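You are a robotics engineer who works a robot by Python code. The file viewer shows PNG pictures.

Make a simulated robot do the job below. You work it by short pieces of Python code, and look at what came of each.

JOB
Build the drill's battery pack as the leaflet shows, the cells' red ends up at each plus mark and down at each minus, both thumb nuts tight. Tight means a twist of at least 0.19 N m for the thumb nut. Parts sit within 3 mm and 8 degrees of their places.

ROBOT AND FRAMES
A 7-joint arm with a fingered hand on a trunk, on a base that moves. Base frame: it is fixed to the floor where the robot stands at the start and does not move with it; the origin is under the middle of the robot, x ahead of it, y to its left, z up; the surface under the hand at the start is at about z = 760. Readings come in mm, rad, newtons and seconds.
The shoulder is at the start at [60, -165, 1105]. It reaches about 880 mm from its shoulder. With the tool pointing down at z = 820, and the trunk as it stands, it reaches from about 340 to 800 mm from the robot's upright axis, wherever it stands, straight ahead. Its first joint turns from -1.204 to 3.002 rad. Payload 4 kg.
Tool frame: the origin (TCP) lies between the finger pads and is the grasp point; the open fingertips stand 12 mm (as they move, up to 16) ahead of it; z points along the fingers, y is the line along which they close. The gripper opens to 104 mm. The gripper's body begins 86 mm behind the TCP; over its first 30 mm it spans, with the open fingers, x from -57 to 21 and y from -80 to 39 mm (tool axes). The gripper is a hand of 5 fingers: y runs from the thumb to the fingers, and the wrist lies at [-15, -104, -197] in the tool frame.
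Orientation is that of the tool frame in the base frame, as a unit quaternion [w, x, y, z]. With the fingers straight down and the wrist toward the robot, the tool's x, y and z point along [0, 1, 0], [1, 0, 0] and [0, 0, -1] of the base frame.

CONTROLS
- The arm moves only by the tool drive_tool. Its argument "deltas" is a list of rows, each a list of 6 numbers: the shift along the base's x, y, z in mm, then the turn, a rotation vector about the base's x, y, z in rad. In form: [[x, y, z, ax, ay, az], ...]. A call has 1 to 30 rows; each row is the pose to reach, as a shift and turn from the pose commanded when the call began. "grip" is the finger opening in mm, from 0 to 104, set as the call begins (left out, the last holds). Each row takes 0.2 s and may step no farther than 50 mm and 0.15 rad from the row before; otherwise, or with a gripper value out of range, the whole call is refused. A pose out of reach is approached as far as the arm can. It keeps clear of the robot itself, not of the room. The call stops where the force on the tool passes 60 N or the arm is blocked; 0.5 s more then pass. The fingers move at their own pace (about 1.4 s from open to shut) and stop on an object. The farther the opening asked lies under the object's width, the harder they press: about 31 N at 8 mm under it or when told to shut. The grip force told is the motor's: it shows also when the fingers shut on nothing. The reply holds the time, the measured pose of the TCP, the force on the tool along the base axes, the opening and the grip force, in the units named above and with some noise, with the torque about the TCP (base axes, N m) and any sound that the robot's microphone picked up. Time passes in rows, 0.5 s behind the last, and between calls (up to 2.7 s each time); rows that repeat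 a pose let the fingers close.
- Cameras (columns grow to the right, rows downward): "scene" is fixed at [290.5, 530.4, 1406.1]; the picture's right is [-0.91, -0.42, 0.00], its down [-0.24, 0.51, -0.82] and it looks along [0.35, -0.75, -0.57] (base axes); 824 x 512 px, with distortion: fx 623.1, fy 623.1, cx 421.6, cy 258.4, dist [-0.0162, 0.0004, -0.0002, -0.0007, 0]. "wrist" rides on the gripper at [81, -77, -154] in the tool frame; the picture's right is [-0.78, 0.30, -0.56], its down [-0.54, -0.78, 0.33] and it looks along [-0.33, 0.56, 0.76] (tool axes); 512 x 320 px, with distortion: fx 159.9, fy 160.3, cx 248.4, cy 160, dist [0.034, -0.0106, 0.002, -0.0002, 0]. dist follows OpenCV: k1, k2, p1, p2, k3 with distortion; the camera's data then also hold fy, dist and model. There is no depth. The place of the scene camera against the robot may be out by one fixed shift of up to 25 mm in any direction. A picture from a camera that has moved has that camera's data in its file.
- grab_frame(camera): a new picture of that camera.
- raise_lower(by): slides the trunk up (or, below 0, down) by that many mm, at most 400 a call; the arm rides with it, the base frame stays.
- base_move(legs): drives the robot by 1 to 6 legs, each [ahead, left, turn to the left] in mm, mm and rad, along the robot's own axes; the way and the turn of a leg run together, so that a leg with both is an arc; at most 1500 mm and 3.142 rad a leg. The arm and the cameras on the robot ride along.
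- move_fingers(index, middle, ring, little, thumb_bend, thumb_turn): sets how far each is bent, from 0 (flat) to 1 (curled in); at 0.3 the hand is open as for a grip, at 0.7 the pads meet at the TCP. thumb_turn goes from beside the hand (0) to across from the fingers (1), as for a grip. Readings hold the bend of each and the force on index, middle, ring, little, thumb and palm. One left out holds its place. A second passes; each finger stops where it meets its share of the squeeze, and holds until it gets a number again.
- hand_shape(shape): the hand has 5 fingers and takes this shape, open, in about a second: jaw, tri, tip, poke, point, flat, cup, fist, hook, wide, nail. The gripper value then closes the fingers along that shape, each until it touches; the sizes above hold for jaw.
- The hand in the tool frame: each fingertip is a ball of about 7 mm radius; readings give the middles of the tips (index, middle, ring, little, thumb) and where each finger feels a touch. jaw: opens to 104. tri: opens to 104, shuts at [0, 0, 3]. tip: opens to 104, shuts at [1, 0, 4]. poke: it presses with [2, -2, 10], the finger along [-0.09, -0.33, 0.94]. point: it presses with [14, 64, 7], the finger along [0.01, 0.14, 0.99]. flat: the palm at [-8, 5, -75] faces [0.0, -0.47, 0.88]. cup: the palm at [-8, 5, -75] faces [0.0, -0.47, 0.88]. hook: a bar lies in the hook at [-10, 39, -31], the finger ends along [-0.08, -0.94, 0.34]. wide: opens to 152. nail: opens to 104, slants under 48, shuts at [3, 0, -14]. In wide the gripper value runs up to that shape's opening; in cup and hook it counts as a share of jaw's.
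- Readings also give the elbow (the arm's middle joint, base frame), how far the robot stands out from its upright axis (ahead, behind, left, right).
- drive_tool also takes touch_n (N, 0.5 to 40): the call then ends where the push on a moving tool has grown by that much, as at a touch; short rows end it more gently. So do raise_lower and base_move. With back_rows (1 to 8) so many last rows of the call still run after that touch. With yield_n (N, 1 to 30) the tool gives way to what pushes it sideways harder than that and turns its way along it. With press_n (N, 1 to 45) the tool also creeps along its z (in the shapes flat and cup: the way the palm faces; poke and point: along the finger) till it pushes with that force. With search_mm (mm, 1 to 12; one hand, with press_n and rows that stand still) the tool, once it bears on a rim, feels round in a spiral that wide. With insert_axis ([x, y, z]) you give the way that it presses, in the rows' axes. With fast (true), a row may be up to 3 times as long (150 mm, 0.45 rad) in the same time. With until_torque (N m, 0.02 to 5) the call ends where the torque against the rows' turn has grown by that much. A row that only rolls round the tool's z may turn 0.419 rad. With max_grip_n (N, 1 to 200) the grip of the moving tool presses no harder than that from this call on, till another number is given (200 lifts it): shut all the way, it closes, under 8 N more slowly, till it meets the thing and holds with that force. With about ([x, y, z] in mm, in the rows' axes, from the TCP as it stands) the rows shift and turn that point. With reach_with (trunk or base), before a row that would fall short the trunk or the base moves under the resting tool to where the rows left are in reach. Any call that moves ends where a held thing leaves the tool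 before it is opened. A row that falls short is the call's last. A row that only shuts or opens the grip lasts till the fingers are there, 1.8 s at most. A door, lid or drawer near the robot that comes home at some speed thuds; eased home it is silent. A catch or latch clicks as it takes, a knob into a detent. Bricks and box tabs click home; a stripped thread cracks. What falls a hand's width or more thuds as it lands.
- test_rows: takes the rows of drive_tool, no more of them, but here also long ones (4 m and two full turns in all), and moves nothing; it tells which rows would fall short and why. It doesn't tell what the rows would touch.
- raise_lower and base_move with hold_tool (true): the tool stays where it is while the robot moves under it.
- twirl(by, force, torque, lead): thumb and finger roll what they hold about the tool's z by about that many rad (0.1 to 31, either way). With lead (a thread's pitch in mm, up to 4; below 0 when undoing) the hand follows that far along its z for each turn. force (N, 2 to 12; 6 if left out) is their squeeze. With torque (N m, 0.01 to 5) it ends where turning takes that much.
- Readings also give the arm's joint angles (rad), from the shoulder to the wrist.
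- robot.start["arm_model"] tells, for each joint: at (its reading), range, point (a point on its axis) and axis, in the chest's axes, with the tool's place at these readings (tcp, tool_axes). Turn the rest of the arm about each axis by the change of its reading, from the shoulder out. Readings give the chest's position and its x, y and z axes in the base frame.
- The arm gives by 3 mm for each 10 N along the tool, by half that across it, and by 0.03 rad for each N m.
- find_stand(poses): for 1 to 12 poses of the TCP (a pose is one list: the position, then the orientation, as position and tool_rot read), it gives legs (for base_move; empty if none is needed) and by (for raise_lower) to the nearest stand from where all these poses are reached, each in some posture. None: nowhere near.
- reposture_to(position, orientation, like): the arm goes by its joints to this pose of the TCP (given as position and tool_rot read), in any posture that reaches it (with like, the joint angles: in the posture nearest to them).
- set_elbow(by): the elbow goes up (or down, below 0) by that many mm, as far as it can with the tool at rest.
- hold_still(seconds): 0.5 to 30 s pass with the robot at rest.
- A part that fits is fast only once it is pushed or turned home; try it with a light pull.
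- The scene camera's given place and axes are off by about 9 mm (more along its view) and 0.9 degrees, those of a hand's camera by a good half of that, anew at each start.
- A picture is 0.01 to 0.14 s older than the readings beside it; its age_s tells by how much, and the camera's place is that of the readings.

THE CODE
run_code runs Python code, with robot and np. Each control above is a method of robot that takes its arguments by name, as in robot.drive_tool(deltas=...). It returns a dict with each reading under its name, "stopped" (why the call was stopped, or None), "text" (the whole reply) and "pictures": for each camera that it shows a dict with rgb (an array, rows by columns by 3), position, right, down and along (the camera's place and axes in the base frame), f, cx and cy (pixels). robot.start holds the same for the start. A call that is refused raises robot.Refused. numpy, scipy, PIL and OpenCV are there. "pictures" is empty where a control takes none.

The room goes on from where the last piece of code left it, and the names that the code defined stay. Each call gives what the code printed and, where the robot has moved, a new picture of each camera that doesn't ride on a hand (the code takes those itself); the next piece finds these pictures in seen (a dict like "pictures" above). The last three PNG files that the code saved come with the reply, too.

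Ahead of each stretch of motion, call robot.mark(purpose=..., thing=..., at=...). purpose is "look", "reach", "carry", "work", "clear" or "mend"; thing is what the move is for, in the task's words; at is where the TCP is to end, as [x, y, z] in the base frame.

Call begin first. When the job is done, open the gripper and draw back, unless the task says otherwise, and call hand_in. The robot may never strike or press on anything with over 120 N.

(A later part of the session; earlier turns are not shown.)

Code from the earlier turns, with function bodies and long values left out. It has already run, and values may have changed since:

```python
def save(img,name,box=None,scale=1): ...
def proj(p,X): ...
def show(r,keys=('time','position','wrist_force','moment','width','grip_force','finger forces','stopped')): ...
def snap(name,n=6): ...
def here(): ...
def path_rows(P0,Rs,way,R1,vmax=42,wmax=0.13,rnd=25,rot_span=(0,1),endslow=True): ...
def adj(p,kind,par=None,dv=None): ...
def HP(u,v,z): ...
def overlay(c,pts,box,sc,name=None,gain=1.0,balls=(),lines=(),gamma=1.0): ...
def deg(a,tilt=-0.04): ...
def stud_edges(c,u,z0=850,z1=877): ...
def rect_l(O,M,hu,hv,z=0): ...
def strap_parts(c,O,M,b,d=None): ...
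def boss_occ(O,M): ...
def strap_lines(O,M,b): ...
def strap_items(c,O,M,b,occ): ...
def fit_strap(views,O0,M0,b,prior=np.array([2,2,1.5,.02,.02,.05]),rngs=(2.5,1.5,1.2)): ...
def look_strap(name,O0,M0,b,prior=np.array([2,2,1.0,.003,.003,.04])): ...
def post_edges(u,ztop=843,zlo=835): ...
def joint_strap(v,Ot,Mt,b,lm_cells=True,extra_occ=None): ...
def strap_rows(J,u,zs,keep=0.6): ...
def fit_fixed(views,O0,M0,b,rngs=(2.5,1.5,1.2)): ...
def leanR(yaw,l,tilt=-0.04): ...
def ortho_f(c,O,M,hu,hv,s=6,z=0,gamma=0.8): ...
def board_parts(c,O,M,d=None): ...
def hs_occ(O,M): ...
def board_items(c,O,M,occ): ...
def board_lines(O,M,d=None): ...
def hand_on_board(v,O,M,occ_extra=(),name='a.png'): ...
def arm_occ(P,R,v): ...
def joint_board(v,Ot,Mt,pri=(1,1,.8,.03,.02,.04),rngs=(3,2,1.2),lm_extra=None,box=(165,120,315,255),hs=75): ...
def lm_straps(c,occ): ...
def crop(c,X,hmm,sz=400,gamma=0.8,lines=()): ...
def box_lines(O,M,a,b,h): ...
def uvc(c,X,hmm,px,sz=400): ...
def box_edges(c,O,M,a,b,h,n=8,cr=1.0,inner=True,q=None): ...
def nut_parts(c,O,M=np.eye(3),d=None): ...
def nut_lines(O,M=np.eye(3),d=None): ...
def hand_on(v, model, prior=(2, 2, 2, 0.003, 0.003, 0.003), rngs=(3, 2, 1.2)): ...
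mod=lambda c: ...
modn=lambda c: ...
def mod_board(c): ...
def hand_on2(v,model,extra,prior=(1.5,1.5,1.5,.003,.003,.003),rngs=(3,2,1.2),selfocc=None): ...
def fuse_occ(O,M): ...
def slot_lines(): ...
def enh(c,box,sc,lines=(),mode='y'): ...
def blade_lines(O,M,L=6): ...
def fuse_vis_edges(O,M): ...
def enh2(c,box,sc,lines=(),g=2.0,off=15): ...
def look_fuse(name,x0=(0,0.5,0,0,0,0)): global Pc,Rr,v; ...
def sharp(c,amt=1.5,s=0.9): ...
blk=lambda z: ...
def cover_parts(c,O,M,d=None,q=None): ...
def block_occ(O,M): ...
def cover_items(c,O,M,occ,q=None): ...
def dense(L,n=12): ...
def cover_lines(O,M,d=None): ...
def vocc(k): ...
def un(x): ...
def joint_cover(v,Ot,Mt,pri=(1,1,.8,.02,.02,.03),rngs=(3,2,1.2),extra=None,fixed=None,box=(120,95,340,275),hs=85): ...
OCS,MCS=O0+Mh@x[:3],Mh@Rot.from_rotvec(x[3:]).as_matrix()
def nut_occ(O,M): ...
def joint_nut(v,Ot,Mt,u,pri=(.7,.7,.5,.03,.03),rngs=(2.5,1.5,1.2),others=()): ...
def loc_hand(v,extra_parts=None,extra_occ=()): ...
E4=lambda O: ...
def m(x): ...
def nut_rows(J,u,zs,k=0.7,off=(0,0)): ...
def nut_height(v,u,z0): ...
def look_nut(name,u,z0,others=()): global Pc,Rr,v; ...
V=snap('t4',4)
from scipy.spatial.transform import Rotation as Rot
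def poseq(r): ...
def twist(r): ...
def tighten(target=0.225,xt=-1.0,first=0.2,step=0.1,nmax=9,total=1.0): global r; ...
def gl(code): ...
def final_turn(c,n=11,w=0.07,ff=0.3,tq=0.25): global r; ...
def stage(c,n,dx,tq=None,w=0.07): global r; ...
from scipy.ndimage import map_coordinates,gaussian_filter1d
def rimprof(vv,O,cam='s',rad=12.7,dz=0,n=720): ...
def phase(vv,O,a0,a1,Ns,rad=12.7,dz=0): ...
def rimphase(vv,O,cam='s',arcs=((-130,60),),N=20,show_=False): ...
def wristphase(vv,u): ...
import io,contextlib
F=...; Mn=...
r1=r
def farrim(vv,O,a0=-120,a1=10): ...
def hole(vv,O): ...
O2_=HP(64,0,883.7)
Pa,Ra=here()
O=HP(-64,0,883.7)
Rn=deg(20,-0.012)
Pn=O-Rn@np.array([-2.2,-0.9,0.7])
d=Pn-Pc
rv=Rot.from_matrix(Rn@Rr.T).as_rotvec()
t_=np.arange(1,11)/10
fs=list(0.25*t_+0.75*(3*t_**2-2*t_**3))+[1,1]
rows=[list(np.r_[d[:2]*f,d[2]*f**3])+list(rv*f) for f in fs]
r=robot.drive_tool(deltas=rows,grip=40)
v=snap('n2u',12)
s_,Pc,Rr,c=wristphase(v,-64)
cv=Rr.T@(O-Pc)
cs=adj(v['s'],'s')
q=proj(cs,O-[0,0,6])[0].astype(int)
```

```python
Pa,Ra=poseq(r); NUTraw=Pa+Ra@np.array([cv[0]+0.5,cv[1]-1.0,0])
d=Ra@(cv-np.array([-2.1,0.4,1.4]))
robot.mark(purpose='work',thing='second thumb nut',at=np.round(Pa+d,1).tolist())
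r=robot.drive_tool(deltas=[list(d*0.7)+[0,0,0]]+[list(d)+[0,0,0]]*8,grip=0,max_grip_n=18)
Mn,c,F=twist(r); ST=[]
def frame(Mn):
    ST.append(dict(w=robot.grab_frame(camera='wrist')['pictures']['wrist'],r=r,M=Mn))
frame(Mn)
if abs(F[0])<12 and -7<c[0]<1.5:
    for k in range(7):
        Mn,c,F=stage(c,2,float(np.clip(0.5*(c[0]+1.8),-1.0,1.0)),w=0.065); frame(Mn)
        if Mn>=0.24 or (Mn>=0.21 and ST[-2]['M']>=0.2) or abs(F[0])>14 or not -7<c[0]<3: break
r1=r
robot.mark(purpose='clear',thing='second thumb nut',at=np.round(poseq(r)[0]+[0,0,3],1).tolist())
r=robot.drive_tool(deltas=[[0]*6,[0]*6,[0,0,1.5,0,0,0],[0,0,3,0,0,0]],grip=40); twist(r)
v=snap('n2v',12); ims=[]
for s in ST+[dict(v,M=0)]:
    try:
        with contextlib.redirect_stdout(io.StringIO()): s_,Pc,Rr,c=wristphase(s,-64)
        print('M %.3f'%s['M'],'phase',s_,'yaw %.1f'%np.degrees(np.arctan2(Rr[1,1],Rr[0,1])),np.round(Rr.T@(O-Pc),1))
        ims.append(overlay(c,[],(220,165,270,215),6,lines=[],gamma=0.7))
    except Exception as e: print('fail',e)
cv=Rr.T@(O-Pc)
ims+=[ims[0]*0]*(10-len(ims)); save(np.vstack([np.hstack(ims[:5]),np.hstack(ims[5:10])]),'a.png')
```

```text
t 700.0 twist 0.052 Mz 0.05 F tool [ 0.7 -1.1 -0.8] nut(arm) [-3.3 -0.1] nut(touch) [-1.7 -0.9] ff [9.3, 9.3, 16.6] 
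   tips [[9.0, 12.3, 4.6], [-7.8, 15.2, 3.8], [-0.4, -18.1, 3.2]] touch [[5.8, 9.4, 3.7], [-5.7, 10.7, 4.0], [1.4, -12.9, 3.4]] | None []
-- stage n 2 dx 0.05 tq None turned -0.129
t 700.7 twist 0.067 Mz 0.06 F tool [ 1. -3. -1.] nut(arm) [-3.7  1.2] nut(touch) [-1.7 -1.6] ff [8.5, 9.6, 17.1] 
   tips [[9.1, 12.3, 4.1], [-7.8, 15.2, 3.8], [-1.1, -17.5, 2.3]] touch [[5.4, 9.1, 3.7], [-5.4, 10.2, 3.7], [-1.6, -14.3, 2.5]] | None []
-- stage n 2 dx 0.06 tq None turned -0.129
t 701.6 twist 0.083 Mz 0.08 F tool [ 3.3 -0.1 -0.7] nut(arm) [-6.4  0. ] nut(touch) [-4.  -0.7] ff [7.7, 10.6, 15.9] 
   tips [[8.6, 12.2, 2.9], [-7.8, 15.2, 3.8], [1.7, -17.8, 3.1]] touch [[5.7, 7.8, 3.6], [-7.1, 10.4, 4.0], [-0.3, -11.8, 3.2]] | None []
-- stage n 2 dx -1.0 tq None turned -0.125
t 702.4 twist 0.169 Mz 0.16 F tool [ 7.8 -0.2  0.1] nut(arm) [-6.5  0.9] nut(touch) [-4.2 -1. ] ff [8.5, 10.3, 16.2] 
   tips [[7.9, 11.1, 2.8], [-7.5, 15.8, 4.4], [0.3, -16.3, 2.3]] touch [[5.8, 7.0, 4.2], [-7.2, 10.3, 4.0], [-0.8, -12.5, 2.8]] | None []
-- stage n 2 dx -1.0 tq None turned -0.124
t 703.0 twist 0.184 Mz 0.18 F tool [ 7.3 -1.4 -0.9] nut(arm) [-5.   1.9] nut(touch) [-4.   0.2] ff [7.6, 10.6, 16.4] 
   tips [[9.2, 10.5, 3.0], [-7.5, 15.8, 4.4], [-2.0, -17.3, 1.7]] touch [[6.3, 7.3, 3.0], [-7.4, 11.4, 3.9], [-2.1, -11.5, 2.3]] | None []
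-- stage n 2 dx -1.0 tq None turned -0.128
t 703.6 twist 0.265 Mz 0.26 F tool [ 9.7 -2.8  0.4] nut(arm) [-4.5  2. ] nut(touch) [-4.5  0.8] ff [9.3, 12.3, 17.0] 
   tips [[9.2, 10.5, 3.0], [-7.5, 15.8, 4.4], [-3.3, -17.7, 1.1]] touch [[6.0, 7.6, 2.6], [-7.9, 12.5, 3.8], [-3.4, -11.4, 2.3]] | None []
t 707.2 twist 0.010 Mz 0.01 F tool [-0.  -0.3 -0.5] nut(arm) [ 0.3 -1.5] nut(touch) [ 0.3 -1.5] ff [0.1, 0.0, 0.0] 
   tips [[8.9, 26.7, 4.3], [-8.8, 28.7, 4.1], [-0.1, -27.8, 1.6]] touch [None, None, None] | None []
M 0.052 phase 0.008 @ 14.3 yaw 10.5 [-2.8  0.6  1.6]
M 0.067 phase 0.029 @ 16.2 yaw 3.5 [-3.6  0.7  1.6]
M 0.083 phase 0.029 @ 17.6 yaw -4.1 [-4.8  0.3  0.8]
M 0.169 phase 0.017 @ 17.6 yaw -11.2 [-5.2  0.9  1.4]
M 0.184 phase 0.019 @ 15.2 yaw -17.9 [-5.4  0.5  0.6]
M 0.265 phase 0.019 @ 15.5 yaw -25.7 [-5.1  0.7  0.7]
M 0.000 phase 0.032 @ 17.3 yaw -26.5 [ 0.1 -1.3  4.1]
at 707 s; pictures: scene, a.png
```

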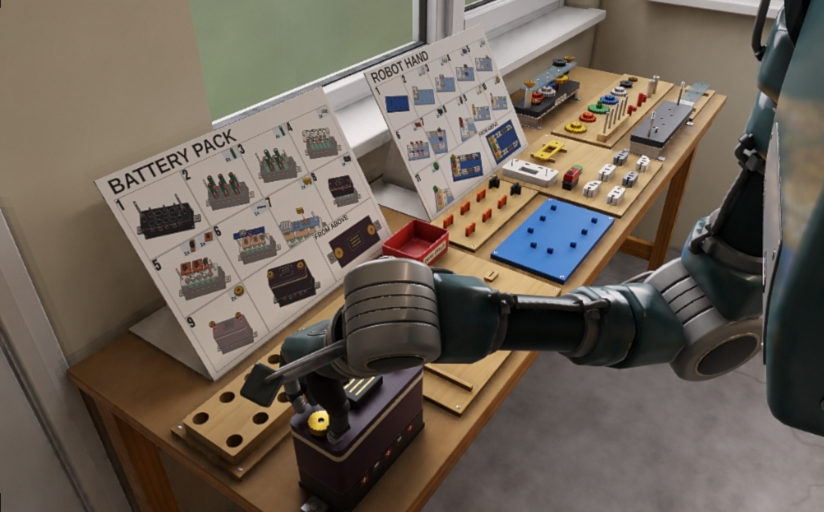

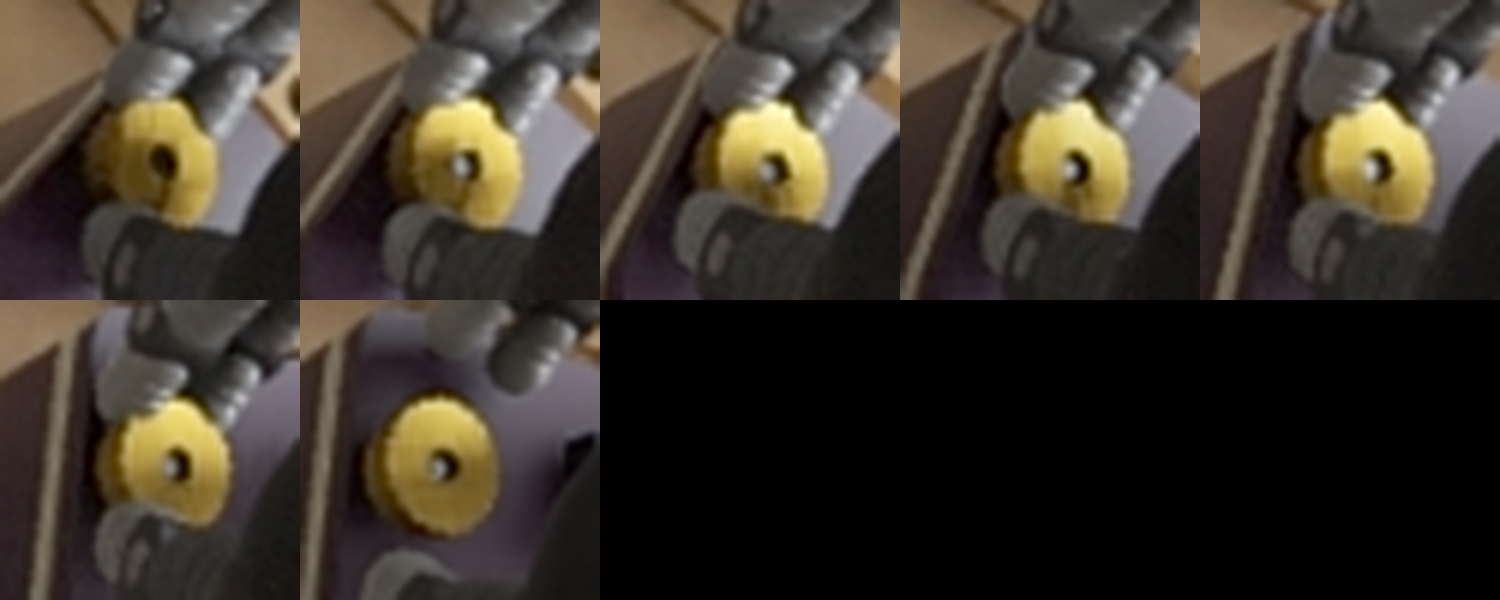

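```python
Pa,Ra=here(); OR=HP(64,0,883.7)
Rn=deg(3,-0.012)
Pn=OR-Rn@np.array([-2.1,0.2,3.0])+(Pa-Pc)+np.array([0.8,-1.0,0])
Rn_=Rn@Rr.T@Ra
way=[Pa+[0,0,24],Pn+[0,0,25],Pn]
rows=path_rows(Pa,Ra,way,Rn_,vmax=24,rnd=11,rot_span=(0.12,0.88))
print(np.round(rows[:,:3]+Pa,0).tolist(),np.round(rows[-1,3:],3))
robot.mark(purpose='reach',thing='right thumb nut',at=np.round(Pn,1).tolist())
rr=rows.tolist(); rr=rr[:-1]+[list((rows[-2]+2*rows[-1])/3),rr[-1],rr[-1]]
r=robot.drive_tool(deltas=rr); show(r)
v=snap('r1',12)
s_,Pc,Rr,c=wristphase(v,64); cv=Rr.T@(OR-Pc); print('phase',s_); print('nut in tool',np.round(cv,2),Pc,np.round(Rr[2],3),r["joints allow a turn about the tool's z of"])
cs=adj(v['s'],'s'); q=proj(cs,OR-[0,0,6])[0].astype(int)
save(np.vstack([np.hstack([overlay(c,[],(205,160,280,220),10,lines=l,gamma=0.65),overlay(cs,[],(q[0]-37,q[1]-30,q[0]+38,q[1]+30),10,lines=l,gamma=0.65)]) for l in(nut_lines(OR),[])]),'a.png')
```

```text
[[573.0, 171.0, 897.0], [572.0, 167.0, 910.0], [569.0, 150.0, 912.0], [566.0, 130.0, 912.0], [562.0, 108.0, 912.0], [558.0, 87.0, 912.0], [555.0, 67.0, 912.0], [552.0, 50.0, 910.0], [552.0, 47.0, 896.0], [552.0, 47.0, 887.0]] [-0.006  0.005  0.35 ]
time 710.0 | position [550.7, 44.4, 884.7] | wrist_force [0.4, -0.4, -0.5] | moment [0.0, 0.02, -0.03] | width 40.3 | grip_force 0.1 | finger forces [0.1, 0.1, 0.0, 0.1, 0.0, 0.1] | stopped None
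corr [-0.74  2.    0.99] [-0.0034 -0.0015 -0.0024] (387, 399, 0.17) [194, 56, 17, 40, 24, 24, 30, 13, 1]
phase 0.029 @ 17.0
nut in tool [-2.    1.27  3.36] [549.88327396  48.90333154 887.03640171] [-0.007  0.01  -1.   ] [1.571, -4.363]
at 710 s; pictures: scene, a.png
```

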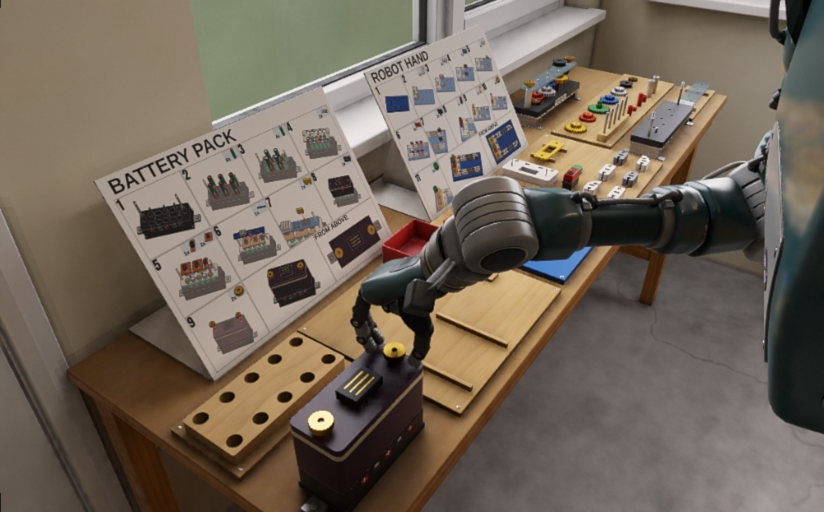

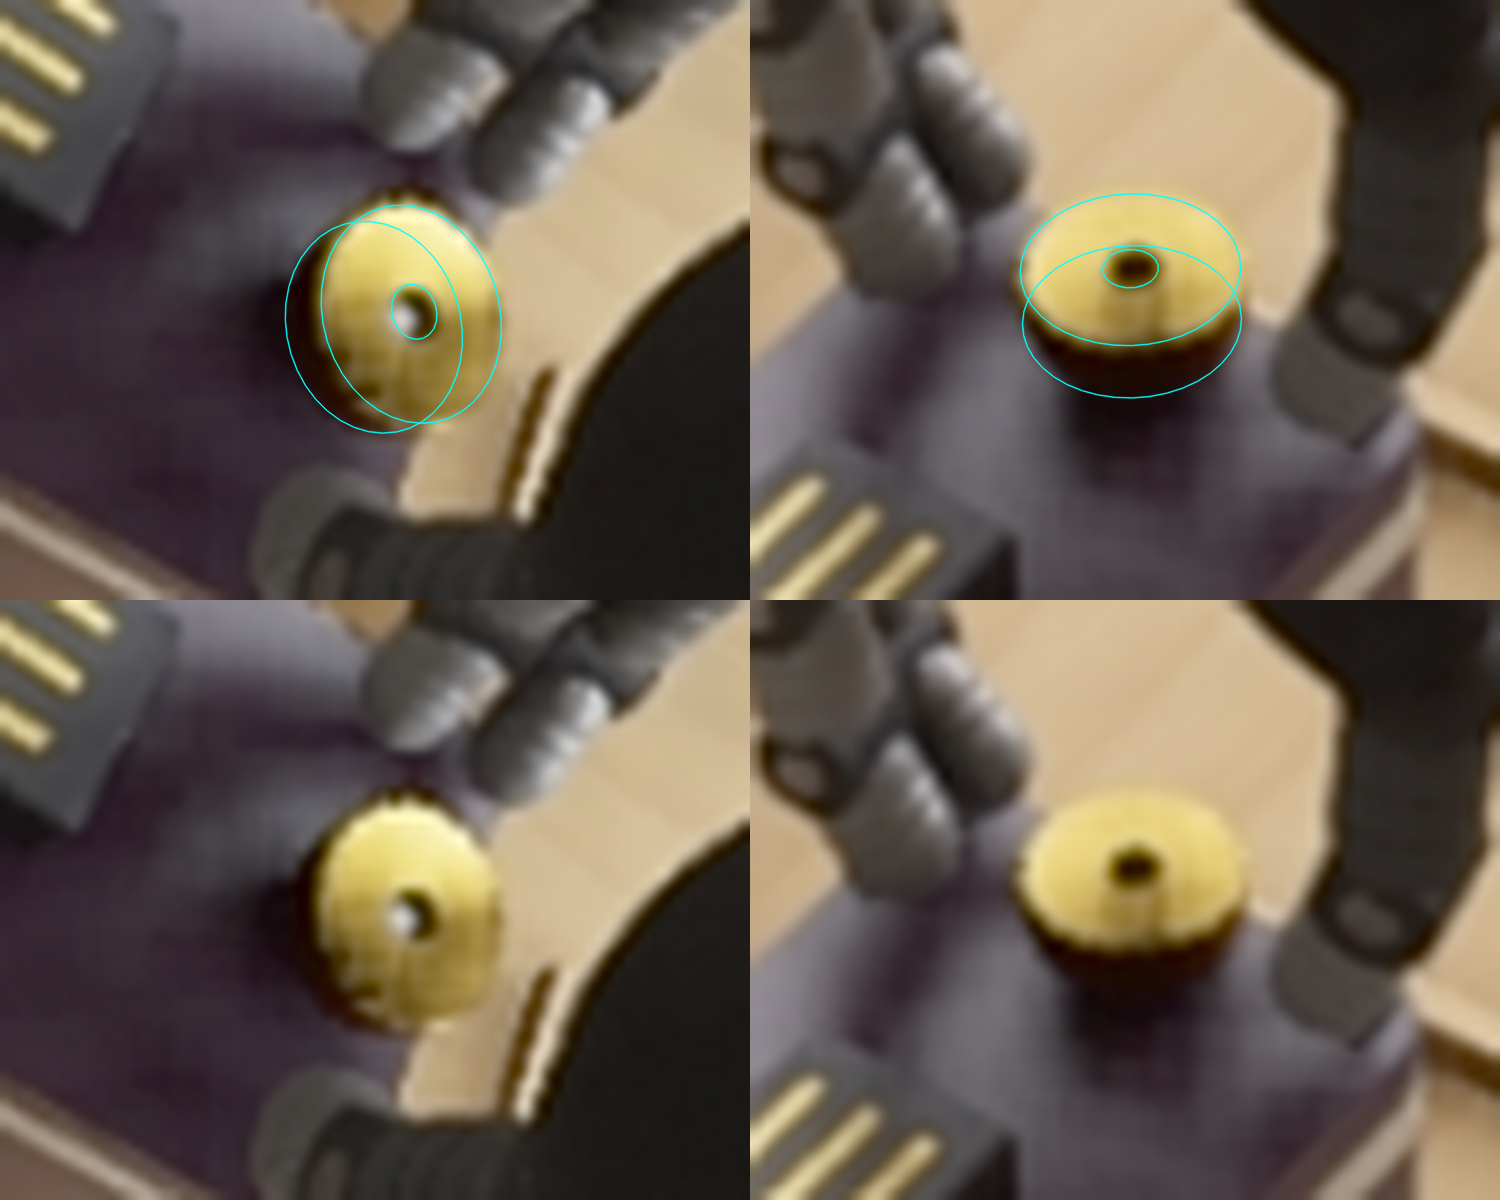

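```python
Pa,Ra=poseq(r); NUTraw=Pa+Ra@np.array([cv[0]+0.5,cv[1]-1.0,0])
d=Ra@(cv-np.array([-2.3,0.5,1.8]))
robot.mark(purpose='work',thing='right thumb nut',at=np.round(Pa+d,1).tolist())
r=robot.drive_tool(deltas=[list(d*0.7)+[0,0,0]]+[list(d)+[0,0,0]]*8,grip=0,max_grip_n=18)
Mn,c,F=twist(r); ST=[]; frame(Mn)
if abs(F[0])<12 and -7<c[0]<1.5:
    for k in range(7):
        Mn,c,F=stage(c,4 if k==0 else 2,float(np.clip(0.5*(c[0]+2.0),-1.0,1.2)),w=0.065); frame(Mn)
        if Mn>=0.24 or (Mn>=0.22 and ST[-2]['M']>=0.21) or abs(F[0])>14 or not -7<c[0]<3: break
r1=r
robot.mark(purpose='clear',thing='right thumb nut',at=np.round(poseq(r)[0]+[0,0,3],1).tolist())
r=robot.drive_tool(deltas=[[0]*6,[0]*6,[0,0,1.5,0,0,0],[0,0,3,0,0,0]],grip=40); twist(r)
v=snap('r2',12); ims=[]
for s in ST+[dict(v,M=0)]:
    try:
        with contextlib.redirect_stdout(io.StringIO()): s_,Pc,Rr,c=wristphase(s,64)
        print('M %.3f'%s['M'],'phase',s_,'yaw %.1f'%np.degrees(np.arctan2(Rr[1,1],Rr[0,1])),np.round(Rr.T@(OR-Pc),1))
        ims.append(overlay(c,[],(220,165,270,215),6,lines=[],gamma=0.7))
    except Exception as e: print('fail',e)
cv=Rr.T@(OR-Pc)
ims+=[ims[0]*0]*(10-len(ims)); save(np.vstack([np.hstack(ims[:5]),np.hstack(ims[5:10])]),'a.png')
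```

```text
t 712.1 twist 0.010 Mz 0.01 F tool [ 0.  -0.5 -0. ] nut(arm) [-2.1 -0.8] nut(touch) [-0.8 -0.6] ff [8.7, 7.9, 16.5] 
   tips [[8.8, 12.9, 4.0], [-9.0, 14.0, 3.2], [-1.2, -17.7, 2.4]] touch [[6.3, 9.9, 4.1], [-6.7, 10.3, 2.5], [0.7, -13.1, 3.7]] | None []
-- stage n 4 dx 0.61 tq None turned -0.259
t 713.4 twist 0.172 Mz 0.17 F tool [-0.7 -2.  -0.3] nut(arm) [-2.8 -0.3] nut(touch) [-1.4 -1.7] ff [8.9, 7.5, 19.1] 
   tips [[9.0, 12.4, 3.5], [-7.8, 13.5, 3.2], [-4.2, -16.7, 2.1]] touch [[6.2, 8.1, 4.0], [-6.8, 9.0, 2.7], [-1.0, -13.8, 2.3]] | None []
-- stage n 2 dx 0.31 tq None turned -0.13
t 714.2 twist 0.086 Mz 0.08 F tool [ 3.3 -0.6  0.3] nut(arm) [-3.9  0.9] nut(touch) [-2.9 -1.3] ff [7.2, 8.9, 13.9] 
   tips [[9.3, 10.6, 4.5], [-8.3, 15.5, 3.7], [4.0, -16.6, 1.3]] touch [[6.3, 7.4, 4.7], [-7.3, 9.7, 3.7], [3.1, -11.9, 1.8]] | None []
-- stage n 2 dx -0.44 tq None turned -0.13
t 715.0 twist 0.234 Mz 0.21 F tool [ 7.3 -3.6 -0.1] nut(arm) [-4.3 -1.2] nut(touch) [-4.  -1.4] ff [7.8, 9.5, 16.1] 
   tips [[9.6, 10.1, 2.6], [-8.3, 15.5, 3.7], [1.3, -18.3, 2.3]] touch [[6.2, 6.1, 3.2], [-7.2, 10.2, 3.7], [0.2, -12.6, 3.5]] | None []
-- stage n 2 dx -1.0 tq None turned -0.124
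t 716.0 twist 0.312 Mz 0.29 F tool [10.6 -2.6  0.4] nut(arm) [-4.7 -0.5] nut(touch) [-5.  -0.9] ff [7.9, 11.9, 16.8] 
   tips [[9.6, 10.1, 2.6], [-9.4, 15.8, 4.3], [0.1, -18.3, 1.1]] touch [[5.0, 6.7, 3.4], [-8.9, 10.9, 3.4], [-0.2, -12.3, 2.1]] | None []
t 719.5 twist -0.030 Mz -0.03 F tool [-0.1  0.2  1.2] nut(arm) [-1.4 -1.7] nut(touch) [-1.4 -1.7] ff [0.0, 0.1, 0.0] 
   tips [[8.0, 27.2, 4.0], [-9.6, 27.7, 3.2], [-1.0, -27.6, 3.3]] touch [None, None, None] | None []
M 0.010 phase 0.037 @ 16.3 yaw -6.7 [-1.9  0.8  2.1]
M 0.172 phase 0.029 @ 14.5 yaw -21.5 [-2.5  0.2  1.7]
M 0.086 phase 0.019 @  0.5 yaw -28.7 [-4.2  0.7  2.2]
M 0.234 phase 0.036 @ 16.2 yaw -36.2 [-4.7 -0.   1.9]
M 0.312 phase 0.026 @ 14.6 yaw -43.2 [-4.8 -0.1  0.8]
M 0.000 phase 0.030 @ 16.6 yaw -43.6 [-0.5 -1.9  3.5]
at 720 s; pictures: scene, a.png
```

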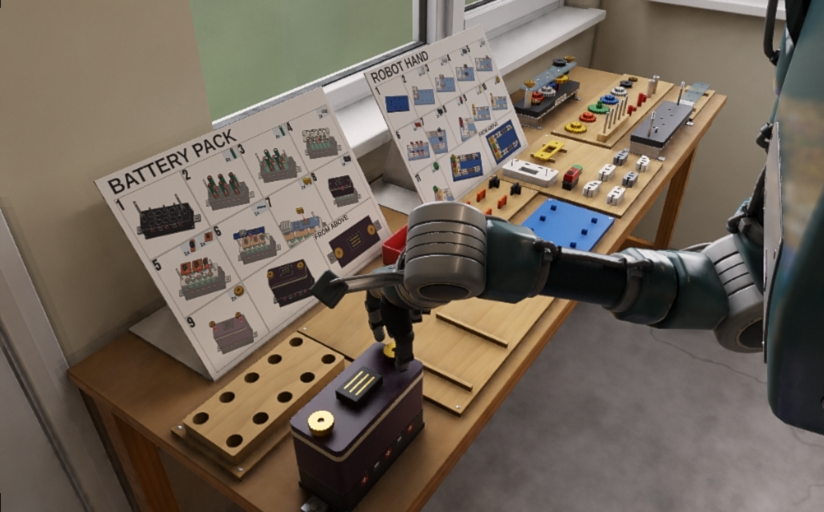

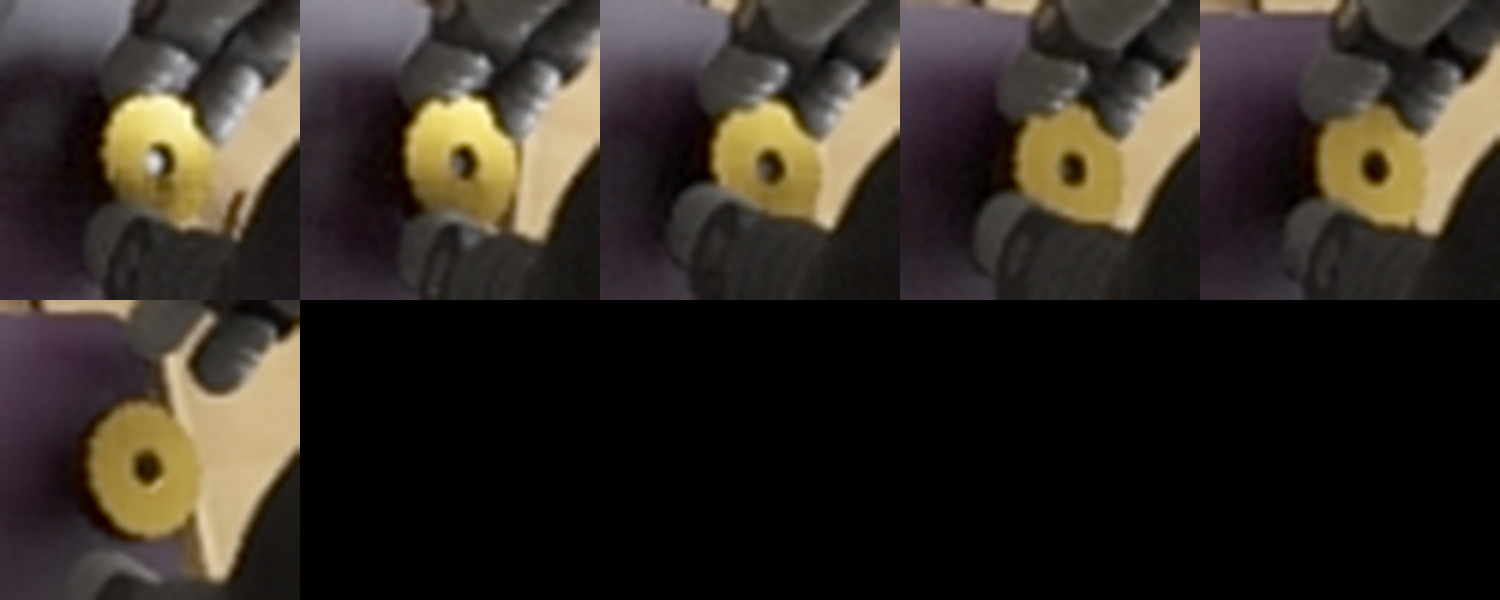

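```python
Pa,Ra=here()
Pe=np.array([480.,-40,1000])
rows=path_rows(Pa,Ra,[Pa+[0,0,45],Pe],deg(-10,0),vmax=32,rnd=22,rot_span=(0.2,1))
print(np.round(rows[:,:3]+Pa,0).tolist()); t_=robot.test_rows(deltas=rows.tolist())['text']; print(t_)
if 'every row is in reach' in t_:
    robot.mark(purpose='clear',thing='battery pack',at=Pe.tolist())
    r=robot.drive_tool(deltas=rows.tolist(),grip=70); show(r)
    v=snap('end',10)
    print(nut_height(v,-64,883.7),nut_height(v,64,883.7))
    cs=adj(v['s'],'s')
    save(np.hstack([overlay(cs,[],(270,330,450,512),4,lines=l,gamma=0.65) for l in([],cover_lines(OCS,MCS)+nut_lines(HP(-64,0,883.7))+nut_lines(OR))]),'a.png')
    s0=np.asarray(robot.start['pictures']['scene']['rgb']); s1=np.clip(np.asarray(v['s']['rgb']),0,255).astype(np.uint8)
    from PIL import Image
    Image.fromarray(np.vstack([s0,s1])).resize((1236,1536)).save('b.png')
    Image.fromarray(np.clip(np.asarray(v['w']['rgb']),0,255).astype(np.uint8)).resize((1280,800),Image.LANCZOS).save('c.png')
```

```text
[[553.0, 44.0, 904.0], [551.0, 42.0, 928.0], [537.0, 26.0, 948.0], [519.0, 5.0, 964.0], [502.0, -14.0, 980.0], [489.0, -30.0, 992.0], [480.0, -40.0, 1000.0]]
would fall short: row 6, 7 (row 6: joint 4 at its end (1 is at the shoulder); short by 13.0 mm and 0.035 rad; the last pose is in reach with the trunk moved by 50.0 mm; with reach_with the robot looks for a place from which the rows are in reach)
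fingertips at the last pose, as now bent (base frame): [[507.0, -43.0, 996.0], [503.0, -59.0, 996.0], [464.0, -63.0, 1055.0], [459.0, -73.0, 1062.0], [453.0, -32.0, 997.0]]
at 720 s; pictures: scene
```

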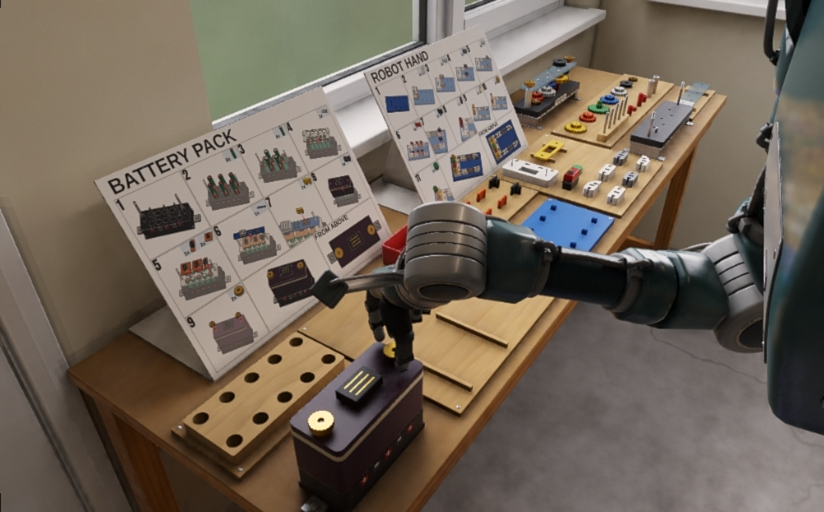

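```python
Pe=np.array([500.,-110,985])
rows=path_rows(Pa,Ra,[Pa+[0,0,45],Pe],deg(-15,0),vmax=34,rnd=22,rot_span=(0.2,1))
print(np.round(rows[:,:3]+Pa,0).tolist()); t_=robot.test_rows(deltas=rows.tolist())['text']; print(t_)
if 'every row is in reach' in t_:
    robot.mark(purpose='clear',thing='battery pack',at=Pe.tolist())
    r=robot.drive_tool(deltas=rows.tolist(),grip=70); show(r)
    v=snap('end',10)
    print(nut_height(v,-64,883.7),nut_height(v,64,883.7))
    cs=adj(v['s'],'s')
    save(np.hstack([overlay(cs,[],(270,330,450,512),4,lines=l,gamma=0.65) for l in([],cover_lines(OCS,MCS)+nut_lines(HP(-64,0,883.7))+nut_lines(OR))]),'a.png')
    s0=np.asarray(robot.start['pictures']['scene']['rgb']); s1=np.clip(np.asarray(v['s']['rgb']),0,255).astype(np.uint8)
    from PIL import Image
    Image.fromarray(np.vstack([s0,s1])).resize((1236,1536)).save('b.png')
    Image.fromarray(np.clip(np.asarray(v['w']['rgb']),0,255).astype(np.uint8)).resize((1280,800),Image.LANCZOS).save('c.png')
```

```text
[[553.0, 44.0, 905.0], [552.0, 40.0, 929.0], [543.0, 15.0, 943.0], [533.0, -15.0, 953.0], [522.0, -45.0, 964.0], [513.0, -73.0, 973.0], [505.0, -96.0, 980.0], [500.0, -110.0, 985.0]]
every row is in reach
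fingertips at the last pose, as now bent (base frame): [[527.0, -116.0, 981.0], [521.0, -131.0, 981.0], [482.0, -131.0, 1040.0], [477.0, -141.0, 1047.0], [474.0, -100.0, 982.0]]
time 722.1 | position [500.2, -112.4, 984.0] | wrist_force [0.1, -1.1, -0.6] | moment [0.02, 0.03, 0.01] | width 68.8 | grip_force 0.0 | finger forces [0.1, 0.0, 0.0, 0.0, 0.1, 0.0] | stopped None
nut top z (scene) 883.57 [ 0.05 -0.05] (49, 52, 0.29)
nut top z (scene) 883.81 [ 0.04 -0.06] (52, 52, 0.19)
883.5655712409231 883.8063116646756
at 722 s; pictures: scene, a.png, b.png, c.png
```

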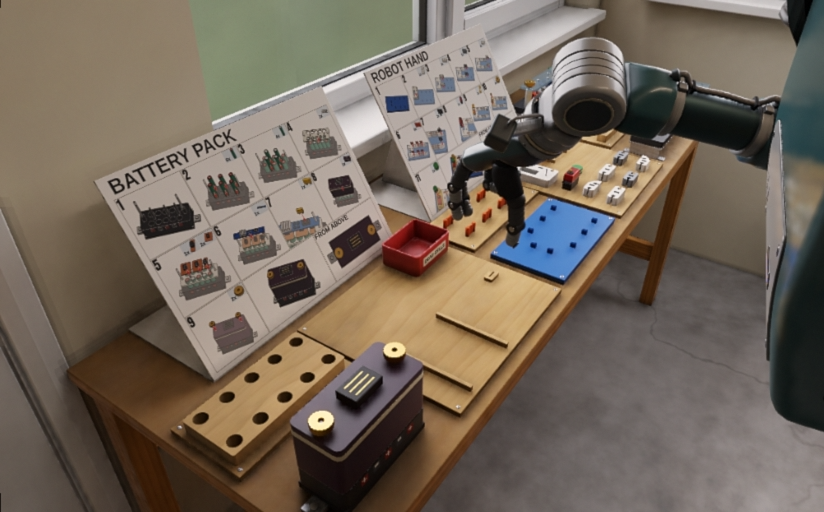

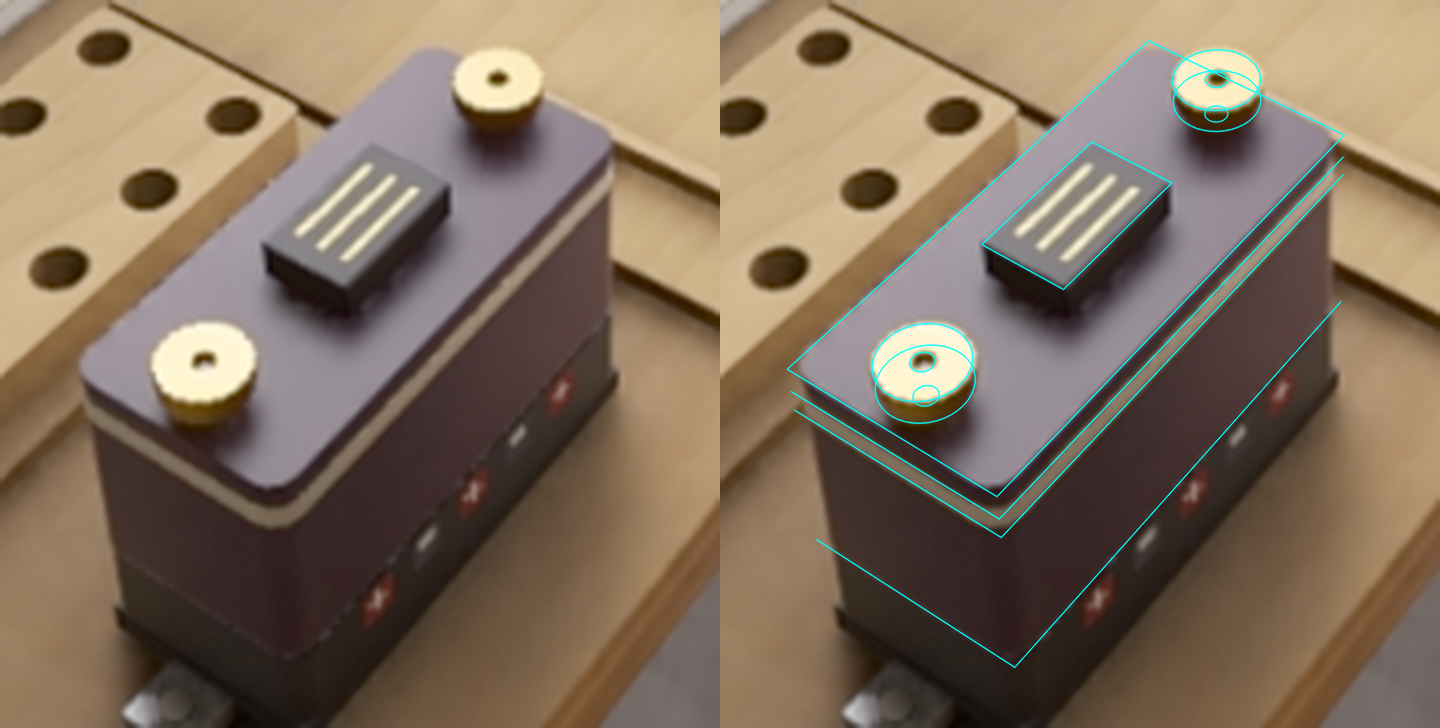

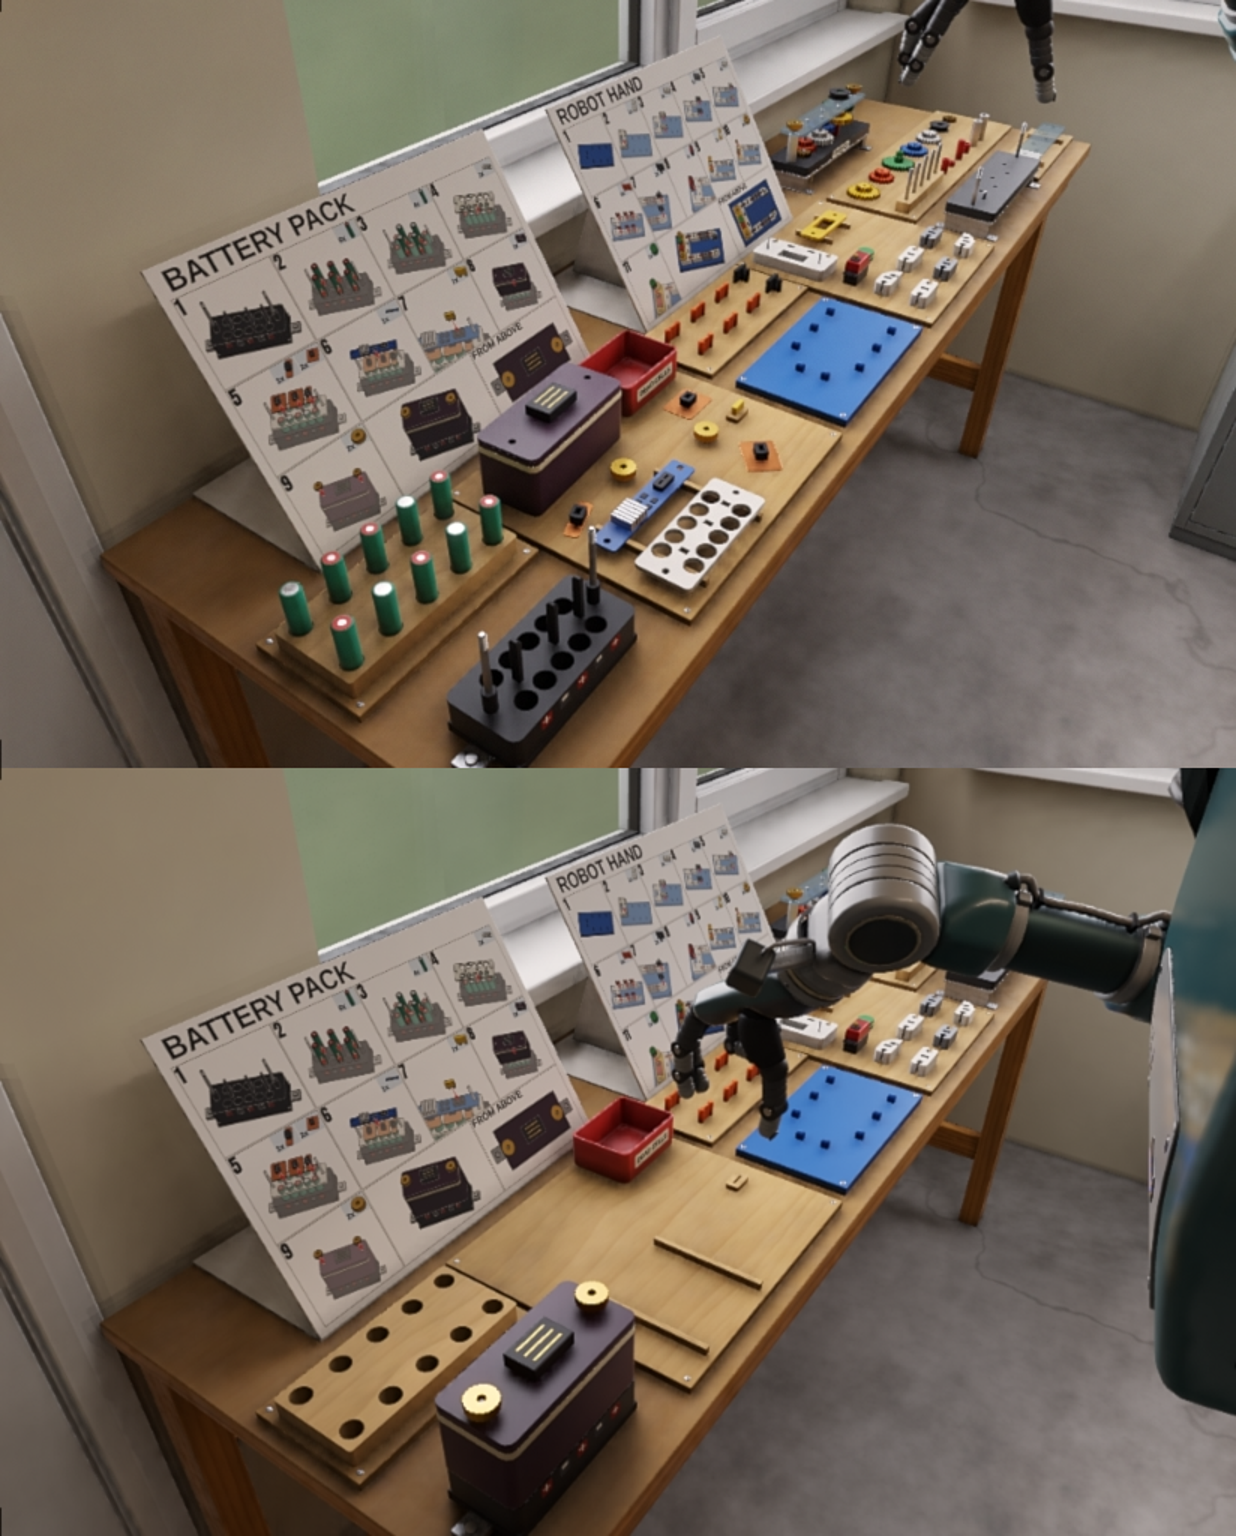

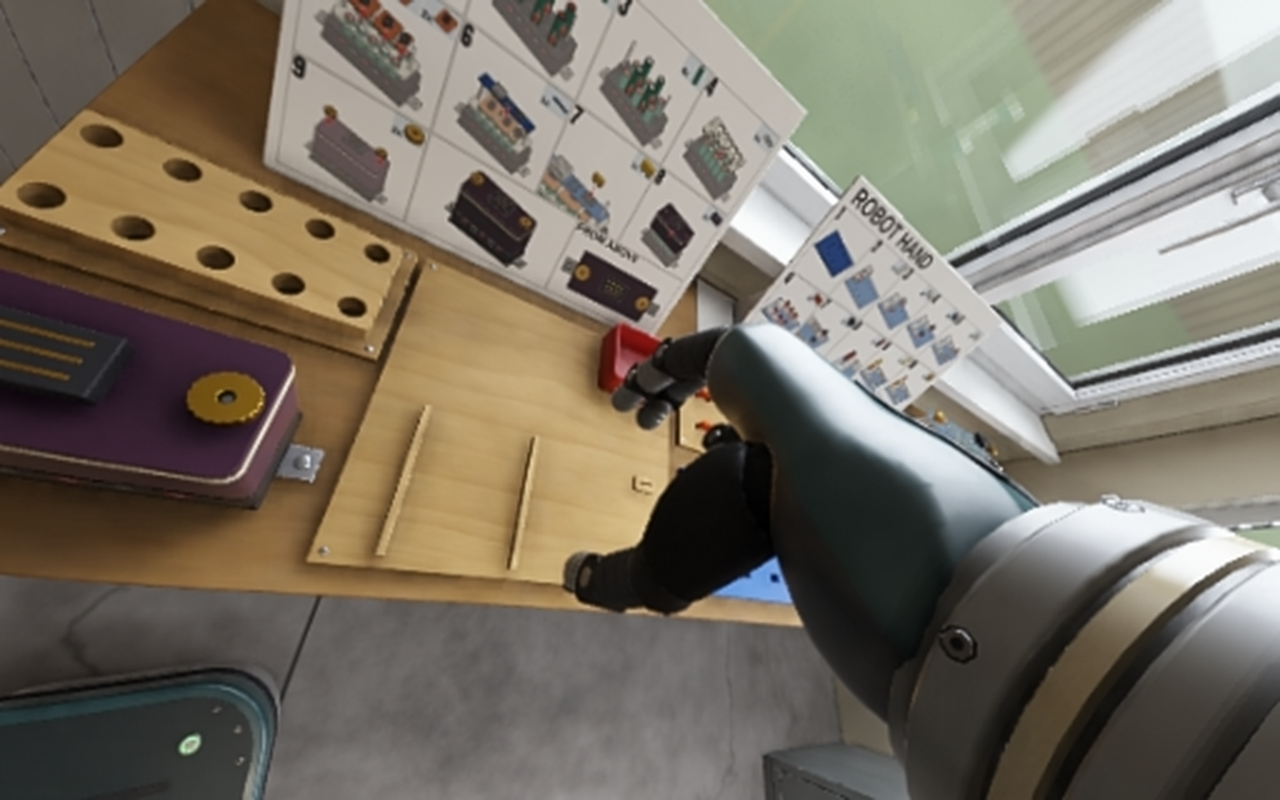

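Request:
hand_in()

```text
Handed in.
```

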